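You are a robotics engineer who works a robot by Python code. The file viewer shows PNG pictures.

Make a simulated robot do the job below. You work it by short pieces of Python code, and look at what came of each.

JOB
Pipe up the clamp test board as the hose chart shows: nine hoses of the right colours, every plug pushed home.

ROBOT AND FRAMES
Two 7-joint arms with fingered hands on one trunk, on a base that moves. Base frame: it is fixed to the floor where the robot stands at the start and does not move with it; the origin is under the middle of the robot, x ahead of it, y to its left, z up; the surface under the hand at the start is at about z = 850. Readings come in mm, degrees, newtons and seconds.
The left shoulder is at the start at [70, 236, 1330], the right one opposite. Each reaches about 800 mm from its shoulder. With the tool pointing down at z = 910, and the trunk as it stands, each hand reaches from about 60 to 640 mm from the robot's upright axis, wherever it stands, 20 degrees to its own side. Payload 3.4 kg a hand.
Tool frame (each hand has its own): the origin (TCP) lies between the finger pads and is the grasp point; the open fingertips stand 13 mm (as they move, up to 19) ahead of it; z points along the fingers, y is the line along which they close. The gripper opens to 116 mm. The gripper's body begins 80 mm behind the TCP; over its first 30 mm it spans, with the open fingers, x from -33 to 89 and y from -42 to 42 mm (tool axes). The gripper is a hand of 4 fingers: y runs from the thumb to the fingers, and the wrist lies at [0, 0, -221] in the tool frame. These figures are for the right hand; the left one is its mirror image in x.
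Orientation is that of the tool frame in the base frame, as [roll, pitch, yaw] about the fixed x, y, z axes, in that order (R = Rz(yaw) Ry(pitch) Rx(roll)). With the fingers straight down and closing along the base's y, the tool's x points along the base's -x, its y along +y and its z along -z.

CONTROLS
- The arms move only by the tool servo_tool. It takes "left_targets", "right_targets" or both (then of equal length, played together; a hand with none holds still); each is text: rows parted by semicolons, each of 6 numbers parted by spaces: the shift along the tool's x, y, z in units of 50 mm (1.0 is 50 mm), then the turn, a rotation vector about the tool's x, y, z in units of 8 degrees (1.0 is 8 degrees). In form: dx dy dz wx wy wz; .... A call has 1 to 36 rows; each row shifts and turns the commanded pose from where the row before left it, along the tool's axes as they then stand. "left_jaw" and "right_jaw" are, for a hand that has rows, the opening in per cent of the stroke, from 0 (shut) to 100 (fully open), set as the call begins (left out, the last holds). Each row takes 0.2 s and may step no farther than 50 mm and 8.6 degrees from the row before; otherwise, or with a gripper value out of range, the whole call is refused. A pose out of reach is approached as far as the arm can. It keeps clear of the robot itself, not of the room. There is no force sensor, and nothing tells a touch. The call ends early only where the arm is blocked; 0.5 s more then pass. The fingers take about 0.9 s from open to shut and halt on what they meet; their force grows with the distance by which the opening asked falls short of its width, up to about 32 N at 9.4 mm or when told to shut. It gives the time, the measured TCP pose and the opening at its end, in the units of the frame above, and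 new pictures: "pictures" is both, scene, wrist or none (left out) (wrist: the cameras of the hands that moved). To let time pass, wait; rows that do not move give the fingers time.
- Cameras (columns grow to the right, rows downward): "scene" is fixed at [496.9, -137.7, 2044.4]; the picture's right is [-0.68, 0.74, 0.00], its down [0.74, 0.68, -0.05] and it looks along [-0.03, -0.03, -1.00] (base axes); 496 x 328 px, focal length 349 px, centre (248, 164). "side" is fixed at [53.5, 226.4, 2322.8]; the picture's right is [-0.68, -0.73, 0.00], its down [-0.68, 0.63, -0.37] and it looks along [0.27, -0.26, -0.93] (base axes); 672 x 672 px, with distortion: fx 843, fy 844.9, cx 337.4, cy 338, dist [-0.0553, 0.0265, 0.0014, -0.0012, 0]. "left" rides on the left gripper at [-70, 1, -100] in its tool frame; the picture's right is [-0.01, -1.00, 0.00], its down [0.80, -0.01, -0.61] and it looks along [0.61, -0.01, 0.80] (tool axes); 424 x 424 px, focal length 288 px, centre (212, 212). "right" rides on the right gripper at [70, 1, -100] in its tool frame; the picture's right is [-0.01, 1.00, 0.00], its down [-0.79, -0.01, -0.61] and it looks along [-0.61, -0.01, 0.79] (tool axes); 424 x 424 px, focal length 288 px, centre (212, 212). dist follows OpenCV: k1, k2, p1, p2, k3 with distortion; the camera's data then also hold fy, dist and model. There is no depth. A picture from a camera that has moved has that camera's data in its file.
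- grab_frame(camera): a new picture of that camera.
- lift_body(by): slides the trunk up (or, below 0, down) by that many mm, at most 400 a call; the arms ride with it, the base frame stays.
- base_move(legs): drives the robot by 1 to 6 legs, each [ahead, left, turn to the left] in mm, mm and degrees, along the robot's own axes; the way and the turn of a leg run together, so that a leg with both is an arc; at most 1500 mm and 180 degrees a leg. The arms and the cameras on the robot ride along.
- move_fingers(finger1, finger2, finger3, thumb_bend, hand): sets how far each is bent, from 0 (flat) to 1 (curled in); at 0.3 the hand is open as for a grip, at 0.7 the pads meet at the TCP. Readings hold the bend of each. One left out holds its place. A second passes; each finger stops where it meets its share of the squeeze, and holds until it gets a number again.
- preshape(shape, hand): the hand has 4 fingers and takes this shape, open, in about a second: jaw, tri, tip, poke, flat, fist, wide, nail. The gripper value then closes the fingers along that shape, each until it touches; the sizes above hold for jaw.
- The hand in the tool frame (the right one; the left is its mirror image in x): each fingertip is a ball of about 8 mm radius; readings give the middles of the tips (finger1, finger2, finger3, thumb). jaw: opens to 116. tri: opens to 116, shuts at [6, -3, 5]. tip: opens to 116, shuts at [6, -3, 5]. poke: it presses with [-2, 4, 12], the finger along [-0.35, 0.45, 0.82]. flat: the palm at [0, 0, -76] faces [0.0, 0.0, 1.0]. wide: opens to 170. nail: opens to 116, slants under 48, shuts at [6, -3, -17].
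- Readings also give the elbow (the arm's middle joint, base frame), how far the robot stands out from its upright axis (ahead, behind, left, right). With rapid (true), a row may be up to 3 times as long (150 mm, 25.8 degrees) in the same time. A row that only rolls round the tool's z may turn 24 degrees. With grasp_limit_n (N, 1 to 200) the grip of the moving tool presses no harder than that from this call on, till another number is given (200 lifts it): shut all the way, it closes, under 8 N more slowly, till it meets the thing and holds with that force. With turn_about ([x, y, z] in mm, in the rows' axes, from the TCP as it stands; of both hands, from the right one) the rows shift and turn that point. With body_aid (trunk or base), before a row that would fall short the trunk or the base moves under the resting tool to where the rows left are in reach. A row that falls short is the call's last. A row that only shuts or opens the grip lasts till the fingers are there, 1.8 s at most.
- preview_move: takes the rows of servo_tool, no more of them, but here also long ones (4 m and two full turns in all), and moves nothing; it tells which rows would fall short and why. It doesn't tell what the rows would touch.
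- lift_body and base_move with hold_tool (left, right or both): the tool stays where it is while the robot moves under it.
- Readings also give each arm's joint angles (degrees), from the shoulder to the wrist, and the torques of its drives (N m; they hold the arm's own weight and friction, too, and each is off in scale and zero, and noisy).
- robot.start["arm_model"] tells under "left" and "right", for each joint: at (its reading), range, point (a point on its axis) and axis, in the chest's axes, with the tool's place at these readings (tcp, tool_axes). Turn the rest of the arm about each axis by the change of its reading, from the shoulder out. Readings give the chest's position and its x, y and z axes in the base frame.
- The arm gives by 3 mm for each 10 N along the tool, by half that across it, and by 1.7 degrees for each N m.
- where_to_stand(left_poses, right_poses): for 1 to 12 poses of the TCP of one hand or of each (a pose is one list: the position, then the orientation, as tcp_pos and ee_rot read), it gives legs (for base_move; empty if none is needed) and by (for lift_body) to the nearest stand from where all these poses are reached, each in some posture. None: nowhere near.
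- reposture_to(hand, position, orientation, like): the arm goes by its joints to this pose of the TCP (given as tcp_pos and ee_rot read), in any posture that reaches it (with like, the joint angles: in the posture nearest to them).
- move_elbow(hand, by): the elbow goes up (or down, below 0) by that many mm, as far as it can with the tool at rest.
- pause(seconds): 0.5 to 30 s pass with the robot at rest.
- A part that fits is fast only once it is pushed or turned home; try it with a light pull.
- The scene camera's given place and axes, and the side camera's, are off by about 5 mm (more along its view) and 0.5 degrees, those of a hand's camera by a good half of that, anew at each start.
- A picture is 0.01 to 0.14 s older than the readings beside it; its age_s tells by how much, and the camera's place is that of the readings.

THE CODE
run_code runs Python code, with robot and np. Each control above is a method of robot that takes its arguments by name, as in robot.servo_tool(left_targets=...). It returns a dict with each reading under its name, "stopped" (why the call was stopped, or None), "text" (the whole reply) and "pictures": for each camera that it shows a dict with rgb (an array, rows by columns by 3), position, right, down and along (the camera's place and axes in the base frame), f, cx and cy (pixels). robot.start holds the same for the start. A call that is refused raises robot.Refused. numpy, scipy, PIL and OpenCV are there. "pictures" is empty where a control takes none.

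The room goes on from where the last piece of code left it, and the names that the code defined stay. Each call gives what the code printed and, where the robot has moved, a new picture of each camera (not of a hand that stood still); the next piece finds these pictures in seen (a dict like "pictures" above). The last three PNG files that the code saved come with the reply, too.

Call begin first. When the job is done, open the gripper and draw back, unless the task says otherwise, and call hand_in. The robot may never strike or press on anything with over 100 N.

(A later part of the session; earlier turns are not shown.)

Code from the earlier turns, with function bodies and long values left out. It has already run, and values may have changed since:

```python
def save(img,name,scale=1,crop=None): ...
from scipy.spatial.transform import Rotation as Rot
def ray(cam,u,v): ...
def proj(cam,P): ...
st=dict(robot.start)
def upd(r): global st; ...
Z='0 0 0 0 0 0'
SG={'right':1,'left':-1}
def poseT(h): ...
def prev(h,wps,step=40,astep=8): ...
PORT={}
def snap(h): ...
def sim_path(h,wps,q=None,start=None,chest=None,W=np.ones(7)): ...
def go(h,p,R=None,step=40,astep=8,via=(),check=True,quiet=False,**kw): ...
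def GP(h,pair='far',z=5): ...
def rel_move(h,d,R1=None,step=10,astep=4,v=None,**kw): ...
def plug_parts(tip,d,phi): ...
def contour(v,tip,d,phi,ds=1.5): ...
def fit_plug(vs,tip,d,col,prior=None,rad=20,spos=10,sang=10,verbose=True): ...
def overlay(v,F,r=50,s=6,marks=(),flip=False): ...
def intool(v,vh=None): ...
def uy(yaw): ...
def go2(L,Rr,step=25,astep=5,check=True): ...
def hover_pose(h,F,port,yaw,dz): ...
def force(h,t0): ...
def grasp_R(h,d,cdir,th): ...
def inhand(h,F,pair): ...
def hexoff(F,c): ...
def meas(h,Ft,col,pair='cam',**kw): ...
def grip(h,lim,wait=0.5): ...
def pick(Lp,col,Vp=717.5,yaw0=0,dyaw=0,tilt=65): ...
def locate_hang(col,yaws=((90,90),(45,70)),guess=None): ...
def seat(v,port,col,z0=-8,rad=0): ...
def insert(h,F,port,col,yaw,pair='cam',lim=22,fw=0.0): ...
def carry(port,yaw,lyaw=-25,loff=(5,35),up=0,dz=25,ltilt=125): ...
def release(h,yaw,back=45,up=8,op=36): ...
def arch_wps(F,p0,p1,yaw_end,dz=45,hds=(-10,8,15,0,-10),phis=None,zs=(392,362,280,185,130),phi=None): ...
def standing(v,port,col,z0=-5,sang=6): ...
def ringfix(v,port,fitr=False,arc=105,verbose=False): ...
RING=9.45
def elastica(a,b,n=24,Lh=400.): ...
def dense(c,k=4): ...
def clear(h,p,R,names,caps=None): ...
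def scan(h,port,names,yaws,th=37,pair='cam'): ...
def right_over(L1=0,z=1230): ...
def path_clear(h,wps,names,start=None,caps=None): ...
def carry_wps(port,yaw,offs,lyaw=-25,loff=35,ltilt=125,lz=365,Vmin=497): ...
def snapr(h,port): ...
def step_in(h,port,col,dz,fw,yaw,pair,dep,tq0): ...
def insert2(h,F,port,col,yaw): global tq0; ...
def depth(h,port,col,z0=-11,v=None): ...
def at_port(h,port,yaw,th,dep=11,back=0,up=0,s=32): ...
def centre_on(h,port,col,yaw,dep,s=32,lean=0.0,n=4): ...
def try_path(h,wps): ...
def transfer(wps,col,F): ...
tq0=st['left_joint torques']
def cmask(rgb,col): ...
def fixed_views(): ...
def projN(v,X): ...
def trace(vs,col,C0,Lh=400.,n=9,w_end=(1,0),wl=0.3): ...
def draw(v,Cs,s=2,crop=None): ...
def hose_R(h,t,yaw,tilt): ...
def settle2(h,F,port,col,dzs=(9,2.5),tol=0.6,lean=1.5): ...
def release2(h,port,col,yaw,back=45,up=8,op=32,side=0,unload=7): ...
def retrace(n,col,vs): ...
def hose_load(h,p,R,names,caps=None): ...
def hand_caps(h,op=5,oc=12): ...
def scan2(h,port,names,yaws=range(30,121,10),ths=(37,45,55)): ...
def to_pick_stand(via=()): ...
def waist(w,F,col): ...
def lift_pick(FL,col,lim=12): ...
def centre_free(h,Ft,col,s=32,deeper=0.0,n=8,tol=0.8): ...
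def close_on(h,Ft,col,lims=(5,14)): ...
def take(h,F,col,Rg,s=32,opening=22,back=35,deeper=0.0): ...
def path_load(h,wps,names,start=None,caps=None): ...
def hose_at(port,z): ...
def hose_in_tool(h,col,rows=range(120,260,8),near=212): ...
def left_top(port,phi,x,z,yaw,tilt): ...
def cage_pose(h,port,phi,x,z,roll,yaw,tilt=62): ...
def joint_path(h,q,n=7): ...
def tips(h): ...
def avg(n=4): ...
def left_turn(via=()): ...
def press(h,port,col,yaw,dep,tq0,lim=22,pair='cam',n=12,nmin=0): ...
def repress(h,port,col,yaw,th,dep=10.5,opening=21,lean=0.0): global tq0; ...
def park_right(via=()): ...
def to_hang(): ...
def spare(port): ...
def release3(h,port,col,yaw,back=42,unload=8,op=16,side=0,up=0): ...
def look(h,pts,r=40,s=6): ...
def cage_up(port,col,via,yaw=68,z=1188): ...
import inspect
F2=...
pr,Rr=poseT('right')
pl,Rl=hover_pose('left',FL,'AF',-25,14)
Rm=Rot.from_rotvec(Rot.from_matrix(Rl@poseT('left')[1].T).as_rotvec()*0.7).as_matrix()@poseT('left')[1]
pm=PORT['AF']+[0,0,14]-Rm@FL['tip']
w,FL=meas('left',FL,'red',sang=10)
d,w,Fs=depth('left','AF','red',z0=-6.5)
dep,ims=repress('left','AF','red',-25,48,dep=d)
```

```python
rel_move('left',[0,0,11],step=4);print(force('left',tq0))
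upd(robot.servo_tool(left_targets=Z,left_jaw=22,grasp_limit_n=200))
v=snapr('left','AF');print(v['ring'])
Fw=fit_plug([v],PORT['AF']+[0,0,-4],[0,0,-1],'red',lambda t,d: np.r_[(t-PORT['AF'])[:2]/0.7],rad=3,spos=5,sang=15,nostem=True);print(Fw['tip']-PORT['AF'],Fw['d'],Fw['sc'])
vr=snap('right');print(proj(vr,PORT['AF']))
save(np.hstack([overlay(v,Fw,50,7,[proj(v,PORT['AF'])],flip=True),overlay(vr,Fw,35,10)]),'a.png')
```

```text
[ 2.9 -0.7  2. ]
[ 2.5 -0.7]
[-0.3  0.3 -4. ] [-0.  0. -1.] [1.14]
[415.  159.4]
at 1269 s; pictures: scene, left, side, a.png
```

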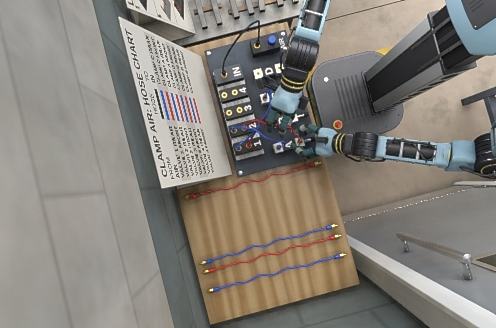

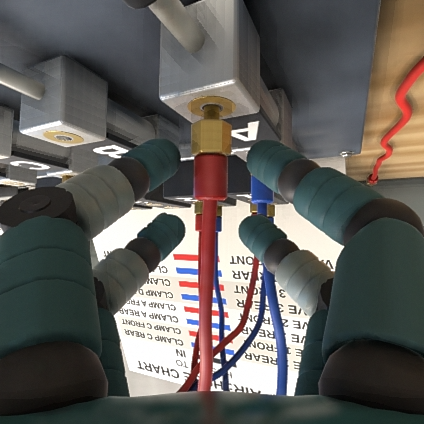

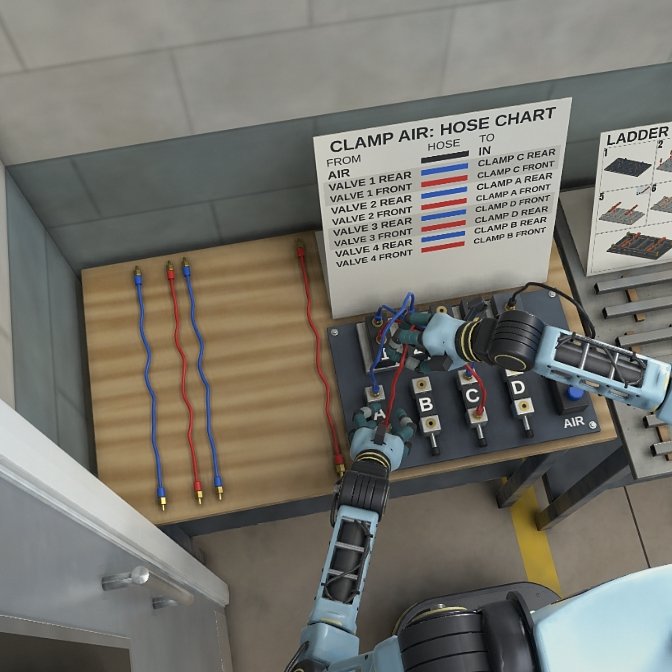

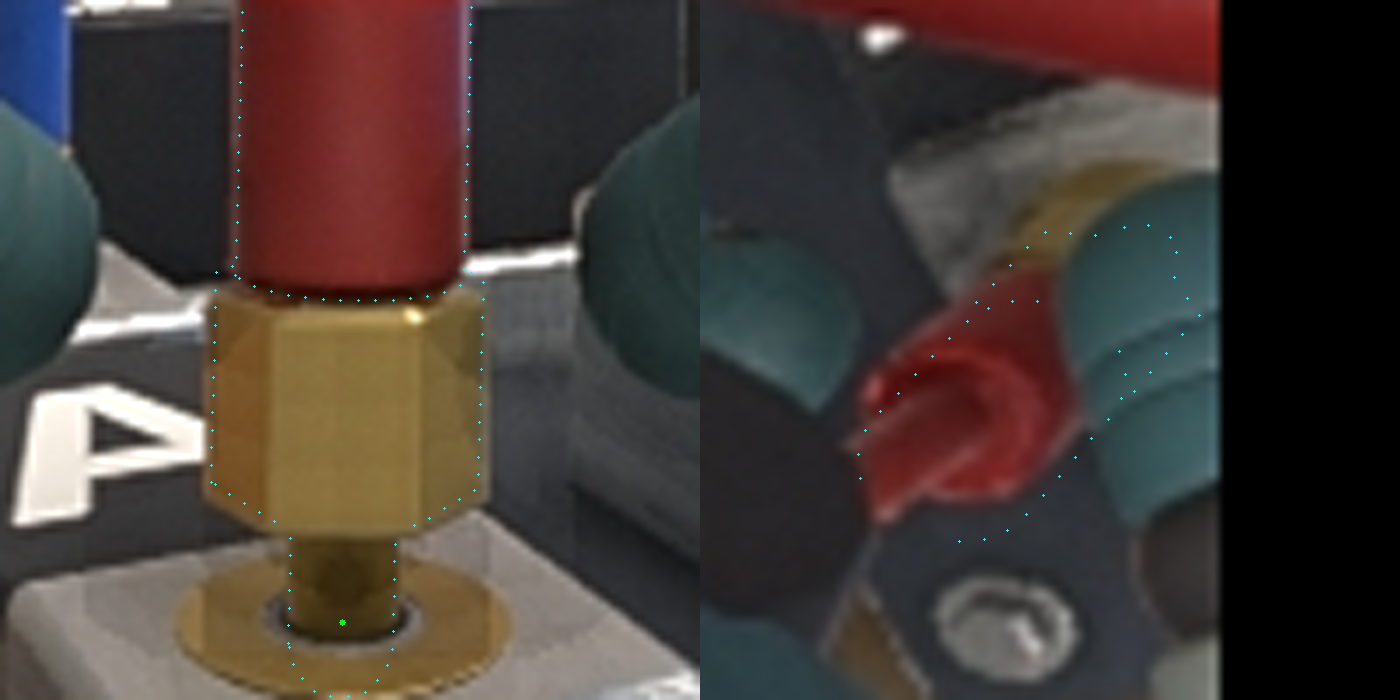

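```python
p0,R0=poseT('left');print(p0,at_port('left','AF',-25,48,4.0,back=0)[0])
go('left',*at_port('left','AF',-25,48,4.0,back=-1.5),step=5)
v=snapr('left','AF');print(v['ring'],poseT('left')[0])
ims=[]
for lim in (5,14):
    grip('left',lim,0);v=snapr('left','AF');Fs,dep=seat(v,'AF','red',-4)
    Ft=dict(tip=v['R'].T@(Fs['tip']-v['p']),d=v['R'].T@Fs['d'],sc=[]);inhand('left',Ft,'cam');print(dep,v['ring'],'waist',waist(snap('left'),Ft,'red'))
    ims.append(overlay(v,Fs,55,5,[proj(v,PORT['AF'])],flip=True))
save(np.hstack(ims),'a.png')
```

```text
[305.7  74.7 932.4] [304.8  73.8 939.1]
[ 0.  -0.6] [306.4  72.  937.8]
  grip 5 [0.68, 0.71, 0.71, 0.66] [[-18.4, 12.4, 3.6], [18.6, 6.0, 3.5], [18.3, -6.7, 4.6], [-18.5, -13.4, 4.1]]
  in hand: s 31.5  beyond pads -0.5  y -0.9  th 49.1  side lean 0.1  width 7.7 sc []
3.9469664500066983 [ 1.2 -0.4] waist 11.1
  grip 14 [0.68, 0.72, 0.71, 0.66] [[-19.2, 11.0, 4.3], [19.5, 4.4, 4.3], [18.9, -5.7, 3.4], [-18.8, -13.1, 3.8]]
  in hand: s 30.7  beyond pads -0.5  y -0.9  th 48.6  side lean -0.1  width 7.2 sc []
3.779646990606693 [ 1.2 -0.4] waist 9.8
at 1276 s; pictures: scene, left, side, a.png
```

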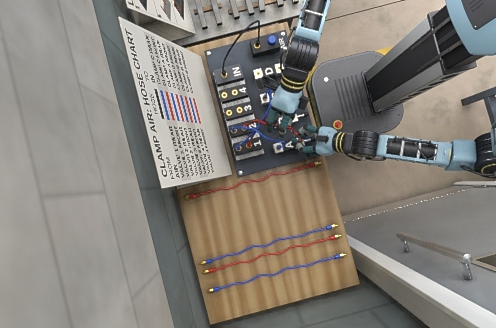

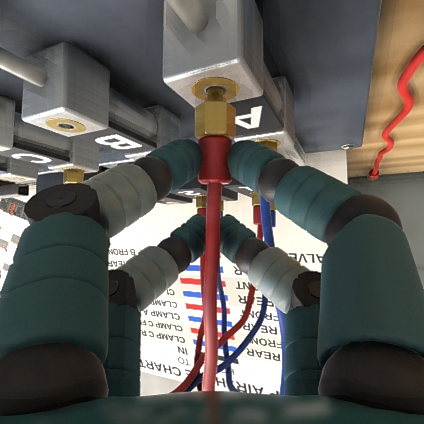

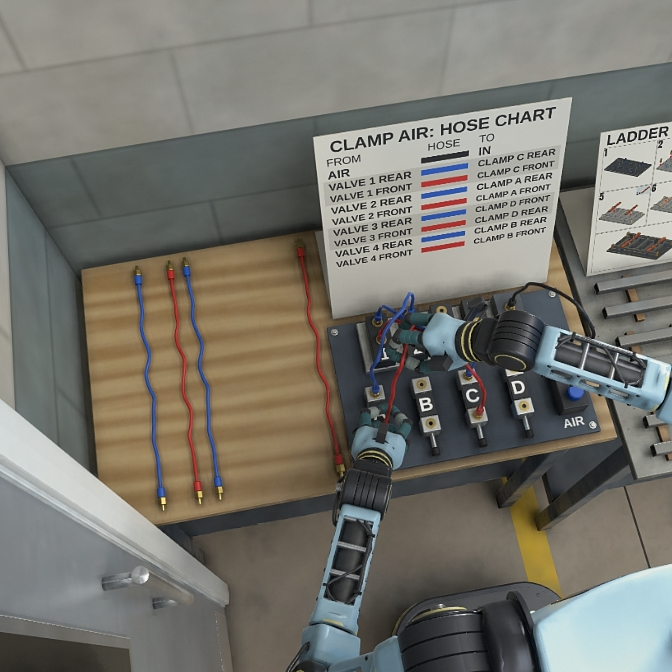

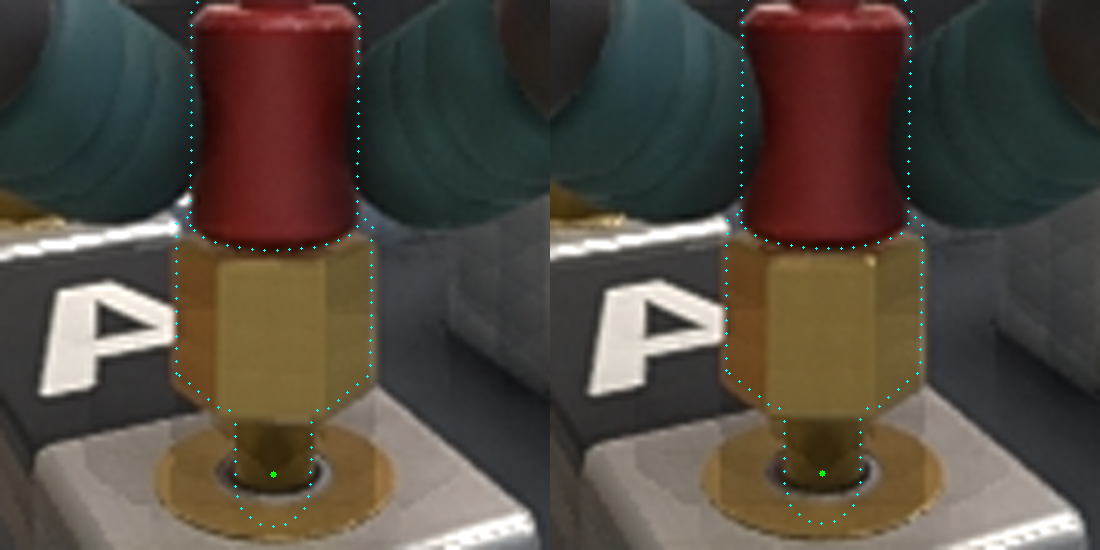

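```python
tq0=st['left_joint torques'];upd(robot.servo_tool(left_targets=Z,grasp_limit_n=20));ims=[];dep=4
def pstep(dz,fw,h='left',port='AF',col='red',yaw=-25):
    global dep
    dep,o,f,im=step_in(h,port,col,dz,fw,yaw,'cam',dep-dz*0.7,tq0)
    v=snap(h);Fs,_=seat(v,port,col,-dep);Ft=dict(tip=v['R'].T@(Fs['tip']-v['p']),d=v['R'].T@Fs['d'])
    print('       tcp-port',v['p']-PORT[port],'waist',waist(v,Ft,col),'tips',st[h+'_fingertips'][0],st[h+'_fingertips'][3]);return im
for i in range(4): ims.append(pstep(2.5,0.3))
save(np.hstack(ims),'a.png')
```

```text
depth 3.9 F [-3.2  3.7  6.7] gap 22.8   in hand: s 31.5  beyond pads 0.7  y -1.2  th 48.7  side lean -0.6  width 7.5 sc []
       tcp-port [10.1 -6.1 44.1] waist 9.0 tips [-19.2, 11.0, 4.3] [-18.6, -11.8, 3.2]
  depth 3.3 F [-0.5  1.3  9.1] gap 22.8   in hand: s 30.3  beyond pads 0.7  y -1.2  th 49.1  side lean -0.6  width 7.8 sc []
       tcp-port [ 9.8 -6.3 43.6] waist 8.9 tips [-19.2, 11.0, 4.3] [-18.6, -11.8, 3.2]
  depth 4.5 F [-2.5  2.2 16.5] gap 22.8   in hand: s 29.3  beyond pads -2.3  y -1.2  th 48.6  side lean -0.5  width 8.3 sc []
       tcp-port [10.4 -7.  41.4] waist 8.9 tips [-19.2, 11.0, 4.3] [-18.6, -11.8, 3.2]
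  depth 3.5 F [-0.3  0.9 16.9] gap 22.8   in hand: s 28.5  beyond pads -0.6  y -1.0  th 49.1  side lean -0.3  width 8.5 sc []
       tcp-port [11.  -7.1 41.5] waist 8.7 tips [-19.2, 11.0, 4.3] [-18.6, -11.8, 3.2]
at 1279 s; pictures: scene, side, a.png
```

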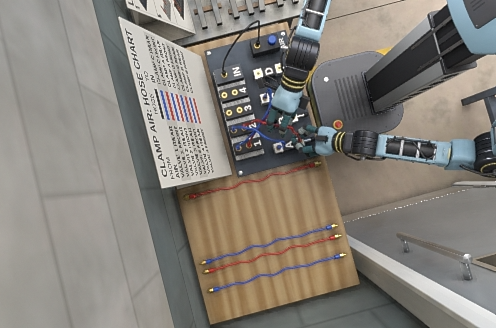

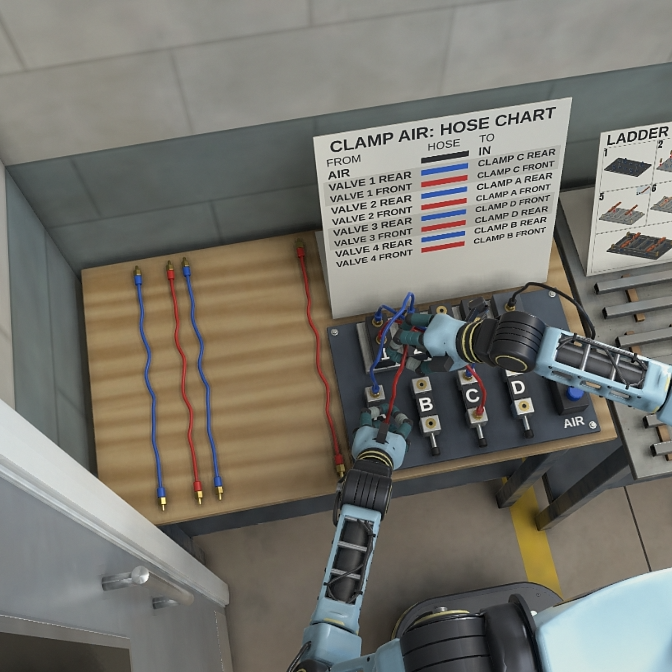

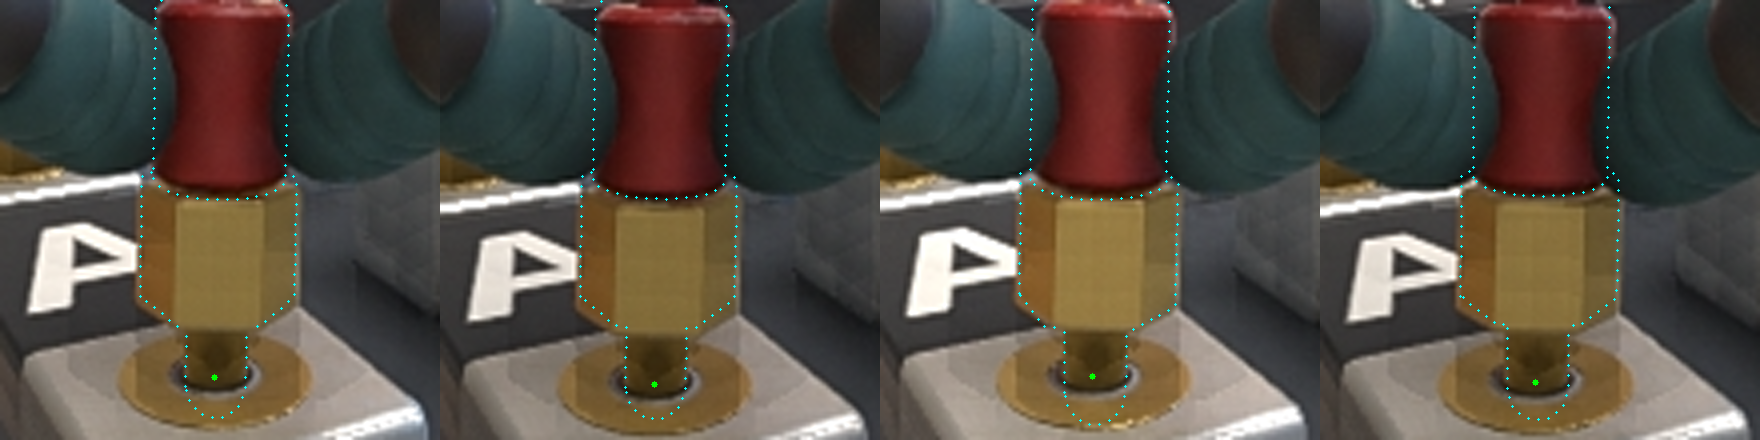

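```python
ims=[]
rel_move('left',[0,0,8],step=3);ims.append(pstep(0,-3.0))
for i in range(4): ims.append(pstep(2.5,0.0))
save(np.hstack(ims),'a.png')
```

```text
depth 3.8 F [ 3.3 -0.8 -0.2] gap 22.8   in hand: s 30.1  beyond pads 0.2  y -1.0  th 48.7  side lean -0.4  width 8.4 sc []
       tcp-port [ 9.1 -4.8 42.9] waist 8.5 tips [-19.2, 11.0, 4.3] [-18.6, -11.8, 3.2]
  depth 4.6 F [ 3.1 -0.8  6.1] gap 22.8   in hand: s 30.3  beyond pads 0.4  y -0.9  th 49.2  side lean -0.1  width 8.4 sc []
       tcp-port [ 9.5 -4.1 42.3] waist 8.5 tips [-19.2, 11.0, 4.3] [-18.6, -11.8, 3.2]
  depth 4.6 F [ 0.2 -0.8 13. ] gap 22.8   in hand: s 29.8  beyond pads 0.2  y -0.8  th 49.1  side lean 0.1  width 8.4 sc []
       tcp-port [ 9.2 -4.2 41.8] waist 8.5 tips [-19.2, 11.0, 4.3] [-18.6, -11.8, 3.2]
  depth 4.3 F [-0.8 -0.7 16.6] gap 22.8   in hand: s 28.1  beyond pads -1.3  y -0.7  th 49.0  side lean 0.1  width 8.4 sc []
       tcp-port [ 9.4 -5.9 40.3] waist 8.3 tips [-19.2, 11.0, 4.3] [-18.6, -11.8, 3.2]
  depth 4.3 F [-3.6  2.  19.4] gap 22.9   in hand: s 27.4  beyond pads 1.5  y -0.7  th 48.8  side lean -0.3  width 8.8 sc []
       tcp-port [ 9.5 -5.1 39.2] waist 7.2 tips [-19.2, 11.0, 4.3] [-18.1, -11.9, 2.4]
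at 1284 s; pictures: scene, side
```

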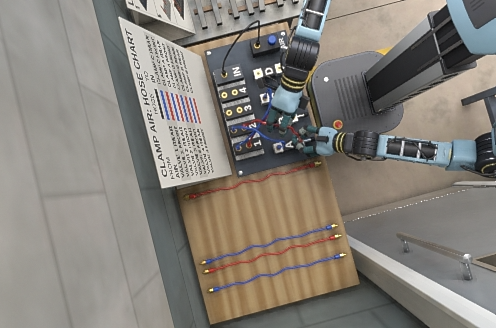

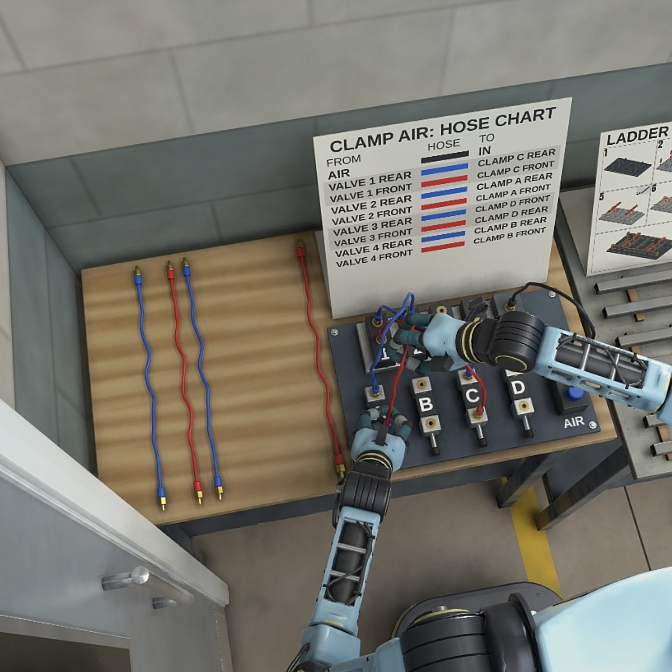

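```python
save(np.hstack(ims),'c.png')
rel_move('left',[0,0,10],step=4)
upd(robot.servo_tool(left_targets=Z,left_jaw=26,grasp_limit_n=200))
p,R=poseT('left');go('left',p-45*uy(-25)+[0,0,6],None,step=12);va=snap('left')
print(prev('left',[at_port('left','AF',-75,50,4,back=45,up=5)]),prev('left',[at_port('left','AF',25,50,4,back=45,up=5)]))
print(path_load('left',[at_port('left','AF',-50,50,4,back=45,up=5),at_port('left','AF',-75,50,4,back=45,up=5)],['V1R','V1F','V2R','V2F']))
o=sim_path('left',[at_port('left','AF',-75,50,4,back=45,up=5)]);print(o[-1][1])
Fs,dep=seat(va,'AF','red',-4);save(overlay(va,Fs,45,9,[proj(va,PORT['AF'])],flip=True),'a.png')
```

```text
every row is in reach
left fingertips at the last pose, as now bent (base frame): [[283.0, -48.0, 927.0], [275.0, -72.0, 956.0], [319.0, -86.0, 956.0], [327.0, -63.0, 928.0]] every row is in reach
left fingertips at the last pose, as now bent (base frame): [[243.0, -114.0, 928.0], [268.0, -118.0, 956.0], [275.0, -72.0, 956.0], [250.0, -69.0, 928.0]]
['F 0.0  cap0 z0 | gap 10 chart 261', 'F 0.0  cap0 z0 | gap 9 chart 234']
[ -25.4  302.4 1229.3]
at 1289 s; pictures: scene, left, side, a.png
```

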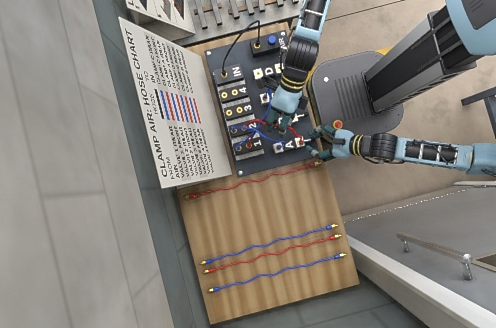

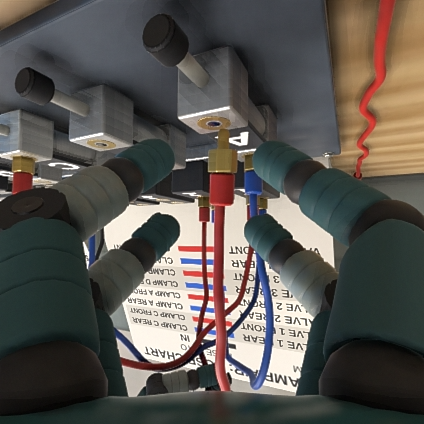

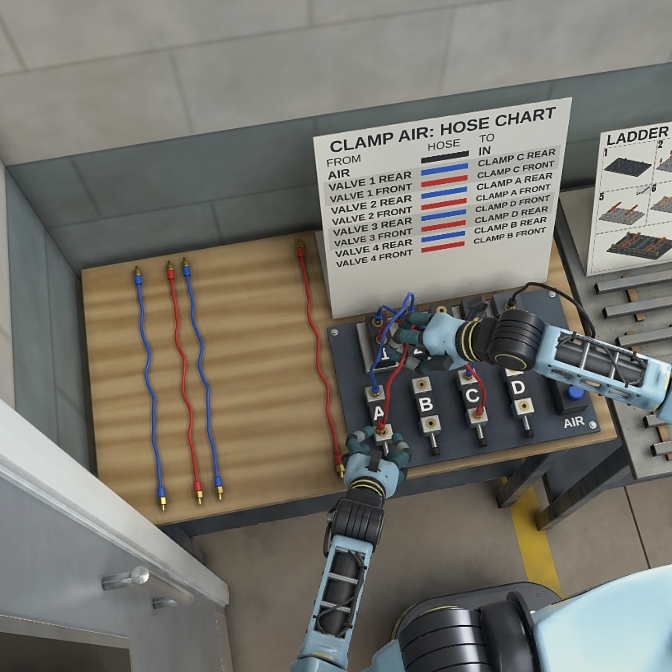

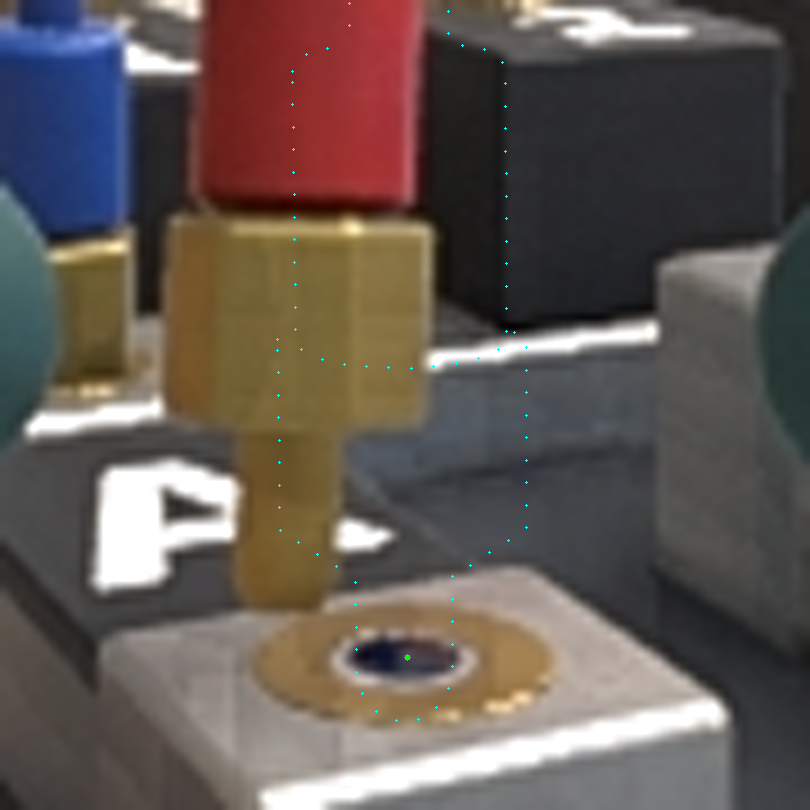

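```python
for p_ in ['AF','BF']: print(p_,ringfix(va,p_)[1])
```

```text
AF [-0.1  0.6]
BF None
at 1289 s; pictures: none, as the robot has not moved
```

```python
v=snap('left');vt=intool(v)
o,dr=ray(vt,222,162);X=o+dr*(16.0*288/30)/(dr@vt['along']);print(X)
d0=np.array([-np.sin(np.radians(62)),0,np.cos(np.radians(62))])
Ft=fit_plug([vt],X+18*d0,d0,'red',rad=10,spos=8,sang=15);inhand('left',Ft,'cam');F=dict(tip=v['p']+v['R']@Ft['tip'],d=v['R']@Ft['d'],phi=Ft['phi']);print(Ft['sc'],F['tip']-PORT['AF'],F['d'])
vr=snap('right');vs=fixed_views()
save(np.hstack([overlay(vt,Ft,50,6,flip=True),overlay(vr,F,30,10),overlay(vs[0],F,20,15)]),'a.png')
```

```text
[ 1.6 -5.3 40.9]
  in hand: s 17.9  beyond pads 37.6  y -4.2  th 62.1  side lean -0.8  width 30.6 sc [1.23]
[1.23] [-10.7   8.7   6.2] [-0.2  0.1 -1. ]
at 1292 s; pictures: a.png
```

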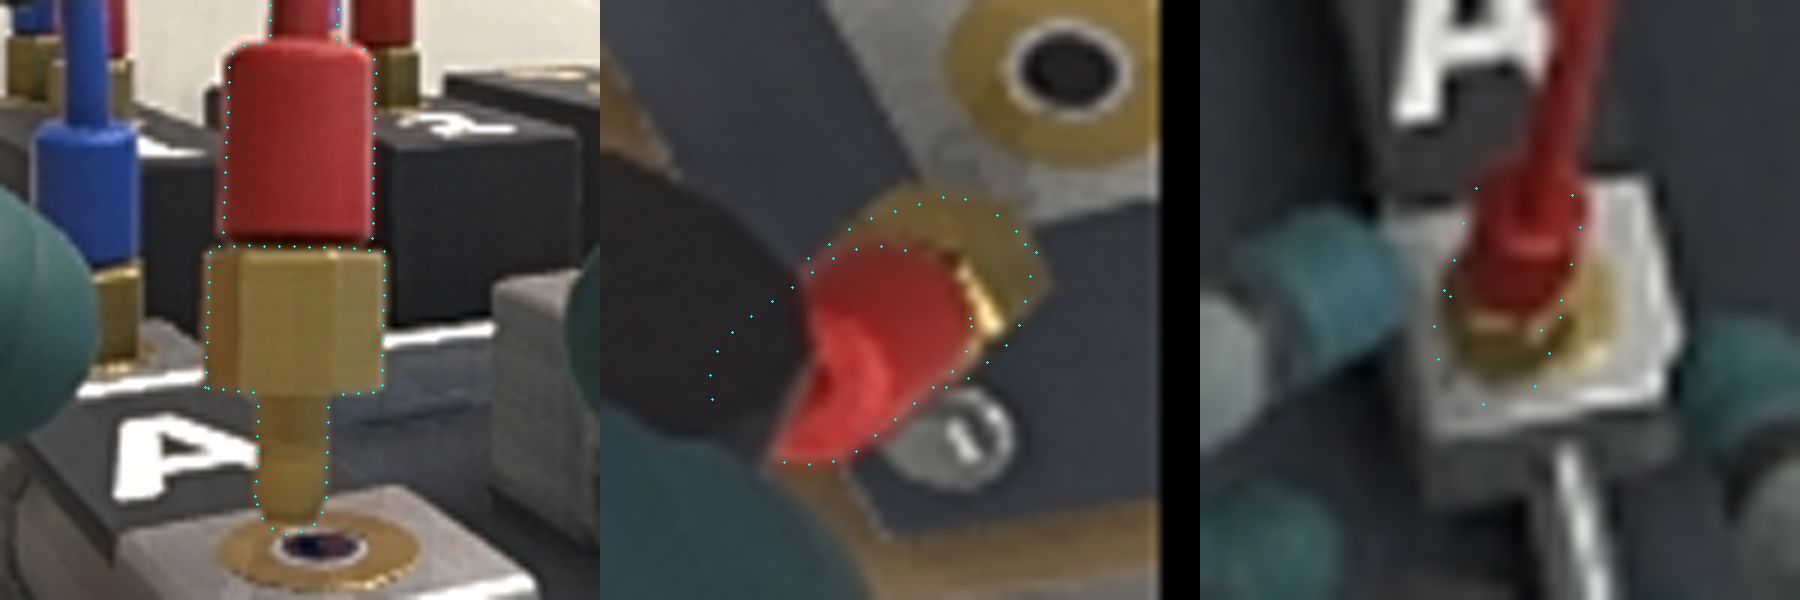

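```python
F['tip']=F['tip']+1.5*uy(-25)
Rg=grasp_R('left',F['d'],-uy(-25),42)
FL,ims=take('left',F,'red',Rg,opening=22,back=25,deeper=0.3)
save(np.hstack(ims),'a.png');print(poseT('left'))
```

```text
along -0.8 toward cam -2.3 y -0.9  swing 0.5 [1.16]
  along -0.2 toward cam -0.3 y 0.7  swing 0.5 [1.14]
  grip 5 [0.68, 0.71, 0.71, 0.66] [[-18.3, 12.6, 4.2], [18.9, 5.7, 3.6], [19.0, -5.1, 4.3], [-17.3, -12.9, 4.2]]
  in hand: s 32.7  beyond pads -0.2  y -0.6  th 46.1  side lean 0.4  width 7.1 sc [1.16]
     hex -29
     waist 12.5
  grip 14 [0.68, 0.72, 0.71, 0.66] [[-19.1, 11.0, 3.6], [18.8, 5.0, 2.9], [18.9, -5.7, 3.1], [-18.3, -11.8, 2.6]]
  in hand: s 32.5  beyond pads 0.5  y -1.4  th 45.6  side lean -2.0  width 8.2 sc [1.1]
     hex 30
     waist 12.3
(array([309. ,  77.7, 943.5]), array([[ 0.8, -0.4,  0.4],
       [-0.4, -0.9, -0.2],
       [ 0.5, -0. , -0.9]]))
at 1300 s; pictures: scene, left, side, a.png
```

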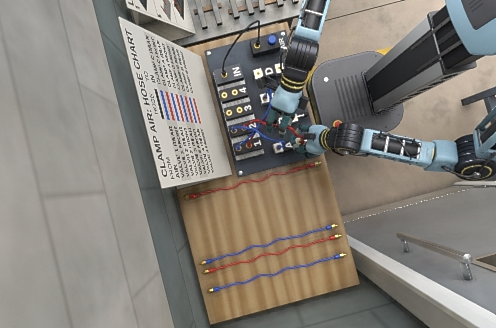

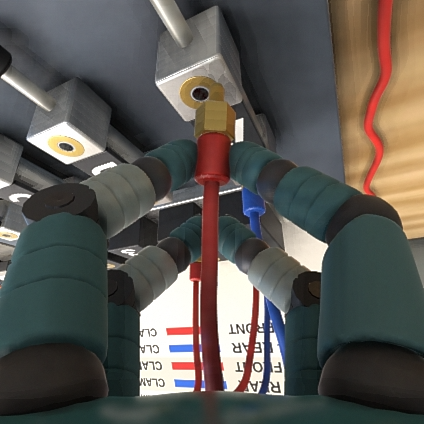

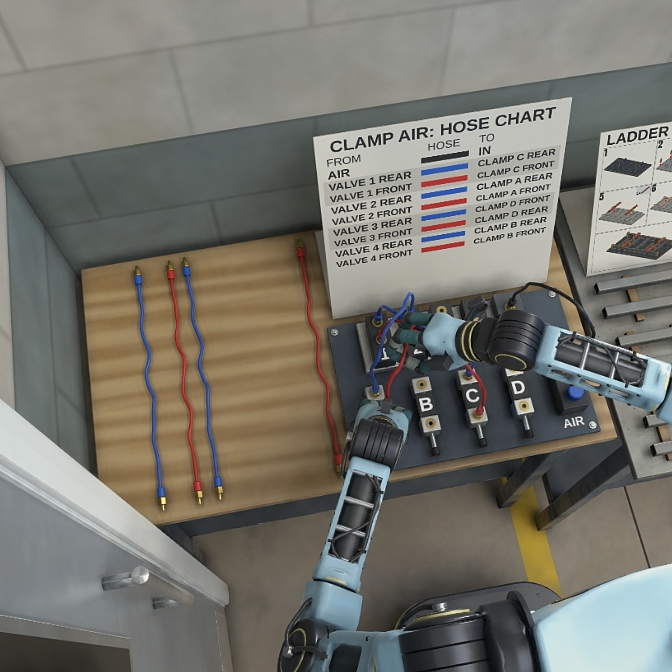

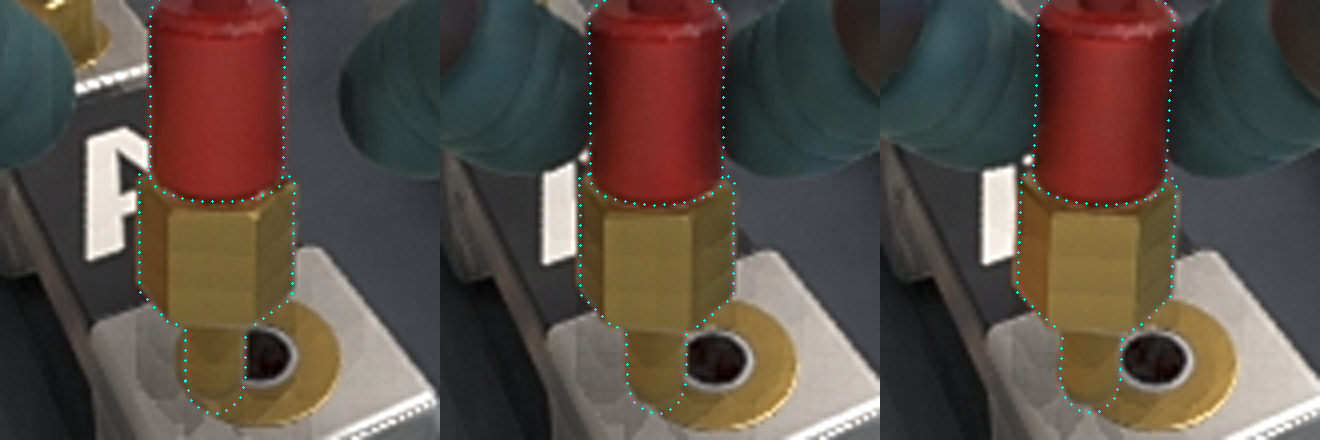

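```python
upd(robot.servo_tool(left_targets=Z,left_jaw=20,grasp_limit_n=200))
p,R=poseT('left');d=R@FL['d'];c=R[:,0]*SG['left'];c=c-d*(c@d);c/=np.linalg.norm(c);print(c)
rel_move('left',1.8*c,step=3);FL['tip']=FL['tip']-R.T@(1.8*c)
FL,ims=close_on('left',FL,'red');save(np.hstack(ims),'a.png');print(poseT('left')[0]-p)
```

```text
[-0.9  0.4  0.3]
  grip 5 [0.66, 0.71, 0.71, 0.68] [[-19.7, 14.1, 6.1], [19.4, 7.1, 4.4], [19.0, -4.7, 4.3], [-19.3, -11.7, 5.2]]
  in hand: s 30.3  beyond pads 1.6  y 1.4  th 48.6  side lean -0.4  width 3.9 sc [1.11]
     hex -27
     waist 11.5
  grip 14 [0.66, 0.71, 0.72, 0.68] [[-19.2, 14.1, 4.9], [18.3, 5.8, 4.1], [19.0, -3.9, 4.1], [-18.9, -9.5, 3.1]]
  in hand: s 31.4  beyond pads 1.8  y 1.4  th 50.3  side lean -0.8  width 3.9 sc [1.12]
     hex 28
     waist 10.5
[0.1 0.2 0.8]
at 1305 s; pictures: scene, left, side, a.png
```

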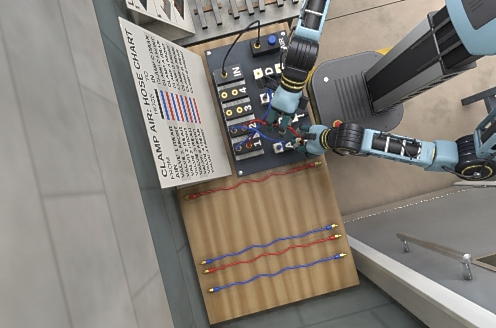

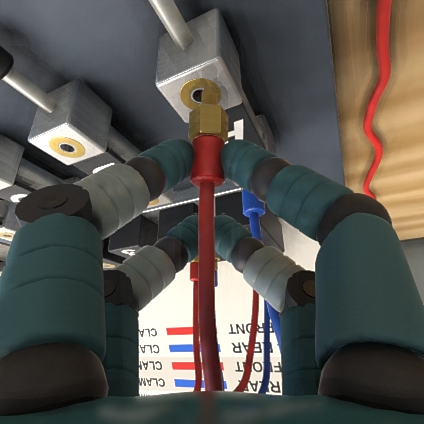

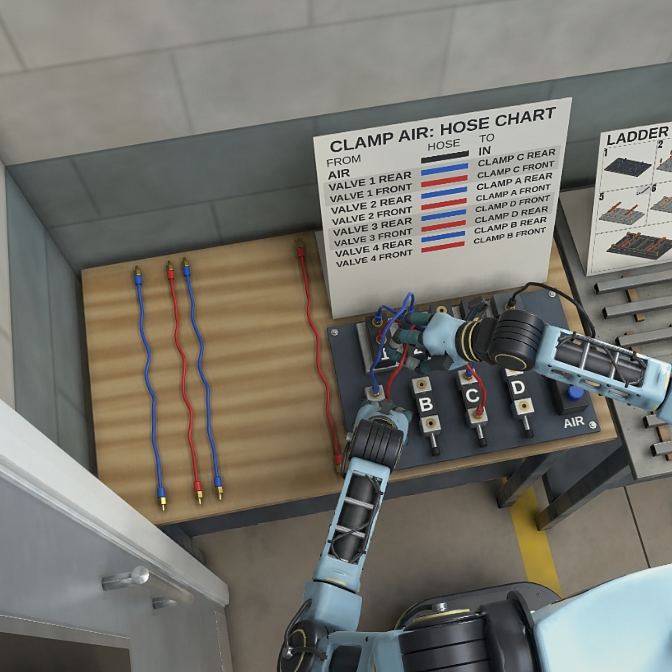

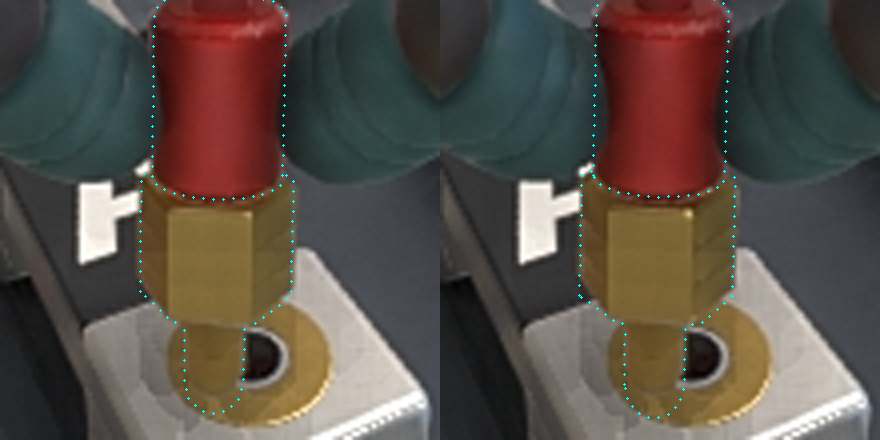

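```python
FL['d']=np.array([-np.sin(np.radians(47)),0,np.cos(np.radians(47))]);FL['tip']=GP('left','cam',4)+[0,1.5,0]+31.5*FL['d']
rel_move('left',[0,0,5],step=5)
go('left',*hover_pose('left',FL,'AF',-25,10),step=8,astep=5)
w,FL=meas('left',FL,'red',sang=6);print('waist',waist(w,FL,'red'),w['p']+w['R']@FL['tip']-PORT['AF'],w['R']@FL['d'])
for p_ in ['AF','BF']: print(p_,ringfix(w,p_,fitr=True,verbose=True)[1],RING)
save(overlay(intool(w),FL,70,6,[proj(w,PORT['AF'])],flip=True),'a.png')
```

```text
in hand: s 32.3  beyond pads 6.0  y 1.3  th 55.5  side lean -0.9  width 3.9 sc [1.11]
     hex -28
waist 10.6 [ 0.5 -0.7  9.4] [-0.1  0.1 -1. ]
ring [0.4 0.3] 9.357823944653658 40 0.13
AF [0.4 0.3] 9.45
ring [-0.  -0.4] 9.26072544630654 21 0.1
BF [-0.  -0.4] 9.45
at 1307 s; pictures: scene, left, side, a.png
```

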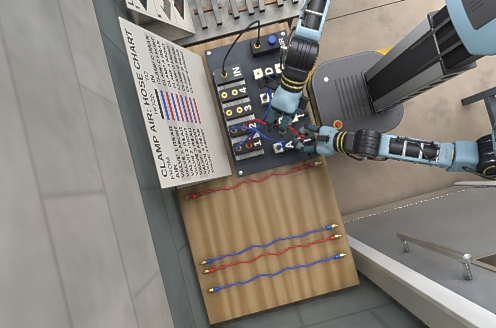

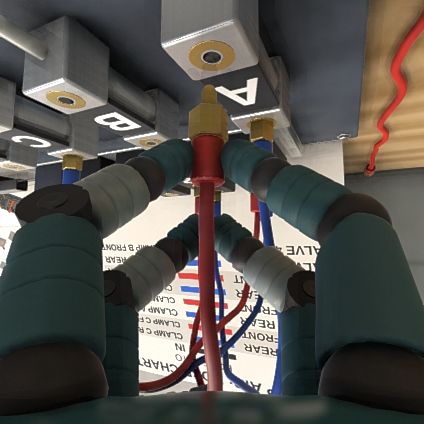

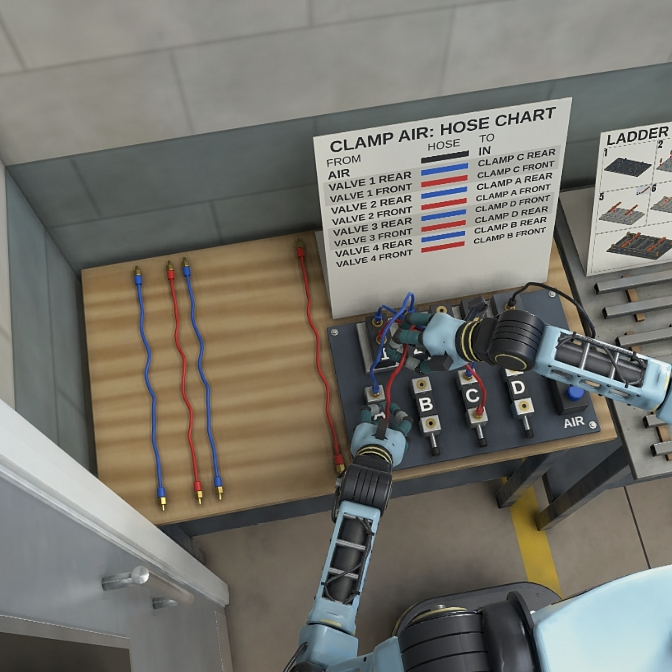

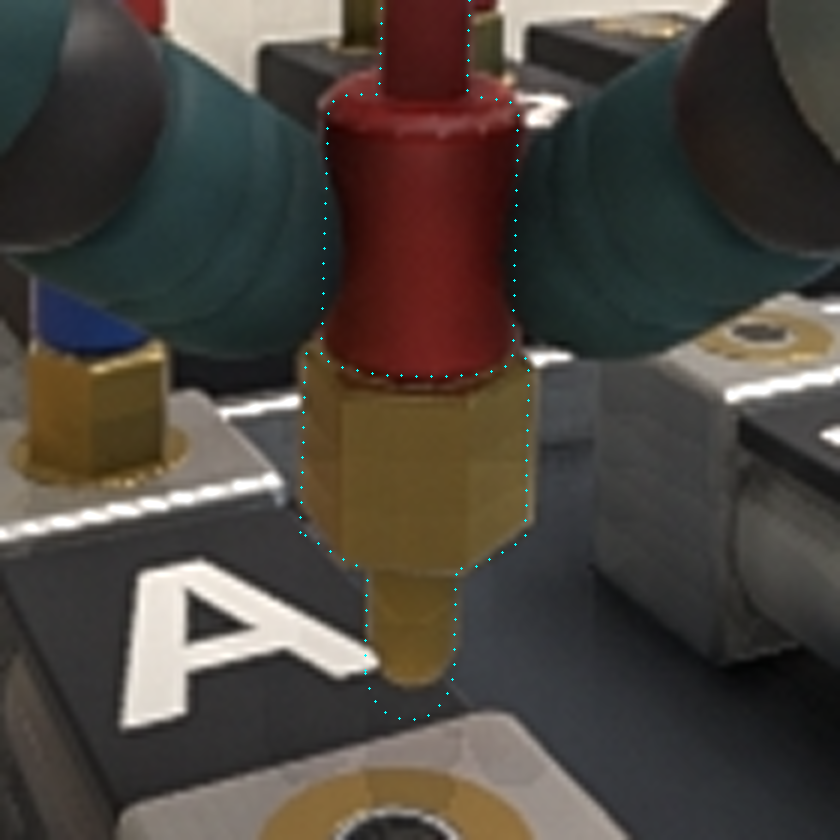

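```python
def fit_multi(h,w,col,ths=(34,40,46,52,58,64),y=0.0,s=32,verbose=True,off=0.0):
    vt=intool(w);out=[]
    for th in ths:
        d=np.array([SG[h]*np.sin(np.radians(th)),0,np.cos(np.radians(th))]);c=np.array([d[2]*SG[h],0,-d[0]*SG[h]])
        Ft=fit_plug([vt],GP(h,'cam',4)+[0,y,0]+s*d-off*c,d,col,rad=5,spos=4,sang=4);out.append(Ft)
        if verbose: print(th,'hex %.0f'%hexoff(Ft,np.array([SG[h],0,0.])),end='');inhand(h,Ft,'cam')
    return out
Fs_=fit_multi('left',w,'red',y=1.5)
save(np.hstack([overlay(intool(w),f,55,3,flip=True) for f in Fs_]),'a.png')
```

```text
34 hex -25  in hand: s 32.2  beyond pads 1.6  y 1.4  th 41.9  side lean -0.9  width 3.9 sc [1.1]
40 hex -26  in hand: s 31.4  beyond pads 2.0  y 1.4  th 45.0  side lean -0.9  width 3.9 sc [1.11]
46 hex -27  in hand: s 32.1  beyond pads 3.7  y 1.4  th 46.2  side lean -0.9  width 3.9 sc [1.12]
52 hex -28  in hand: s 32.4  beyond pads 5.7  y 1.3  th 53.5  side lean -1.0  width 3.9 sc [1.12]
58 hex -27  in hand: s 32.0  beyond pads 5.7  y 1.3  th 58.0  side lean -0.9  width 3.9 sc [1.12]
64 hex -17  in hand: s 32.1  beyond pads 2.3  y 1.3  th 64.1  side lean -0.9  width 3.9 sc [1.13]
at 1307 s; pictures: a.png
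```

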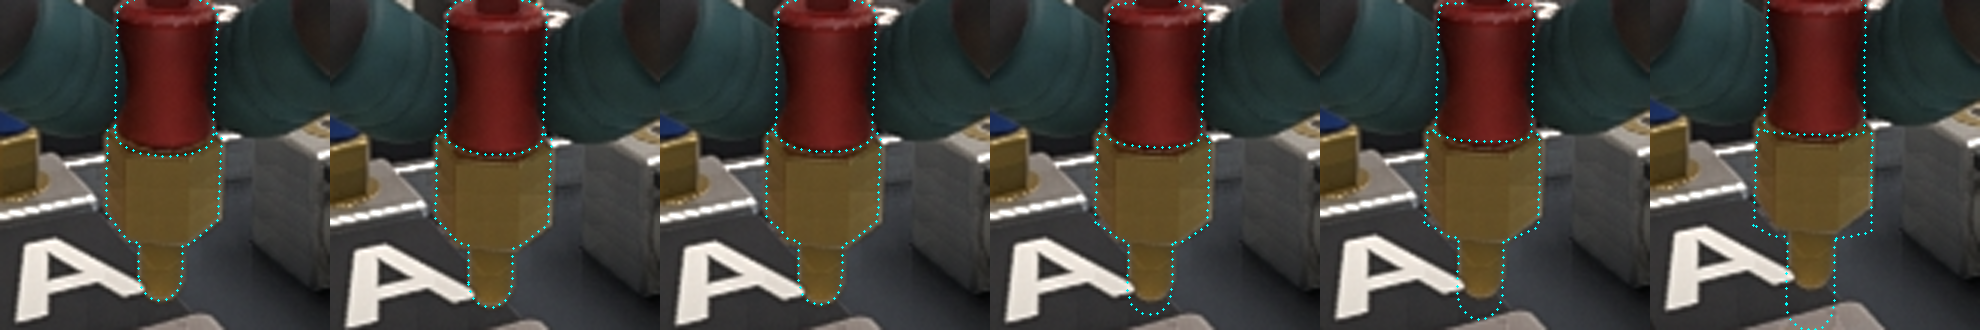

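```python
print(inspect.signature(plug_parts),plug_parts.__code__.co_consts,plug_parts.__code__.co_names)
pp=plug_parts(np.zeros(3),np.array([0,0,-1.]),0.0)
print(type(pp),len(pp))
for q in pp:
    q=np.array(q) if not isinstance(q,tuple) else q
    if isinstance(q,np.ndarray):
        print(q.shape,sorted(set((round(float(z),2),round(float(np.hypot(x,y)),2)) for x,y,z in q)))
    else: print([type(x) for x in q])
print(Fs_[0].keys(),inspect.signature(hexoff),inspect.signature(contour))
im=w['rgb'];print(im[120,208],im[120,195],im[95,208],im[160,208],im[183,200],im[160,180],im[100,190])
```

```text
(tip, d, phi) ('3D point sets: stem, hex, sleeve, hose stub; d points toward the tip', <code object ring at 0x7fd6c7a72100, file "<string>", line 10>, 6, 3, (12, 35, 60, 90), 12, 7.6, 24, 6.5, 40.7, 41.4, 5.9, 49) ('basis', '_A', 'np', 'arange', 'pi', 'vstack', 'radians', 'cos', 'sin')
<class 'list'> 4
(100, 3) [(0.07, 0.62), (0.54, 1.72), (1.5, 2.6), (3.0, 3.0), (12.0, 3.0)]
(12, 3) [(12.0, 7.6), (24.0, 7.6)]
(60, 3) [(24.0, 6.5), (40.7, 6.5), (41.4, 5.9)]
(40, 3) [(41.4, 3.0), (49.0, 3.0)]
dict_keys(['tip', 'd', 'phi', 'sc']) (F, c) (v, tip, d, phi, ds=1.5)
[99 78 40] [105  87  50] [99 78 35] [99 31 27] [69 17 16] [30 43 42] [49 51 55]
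at 1307 s; pictures: none, as the robot has not moved
```

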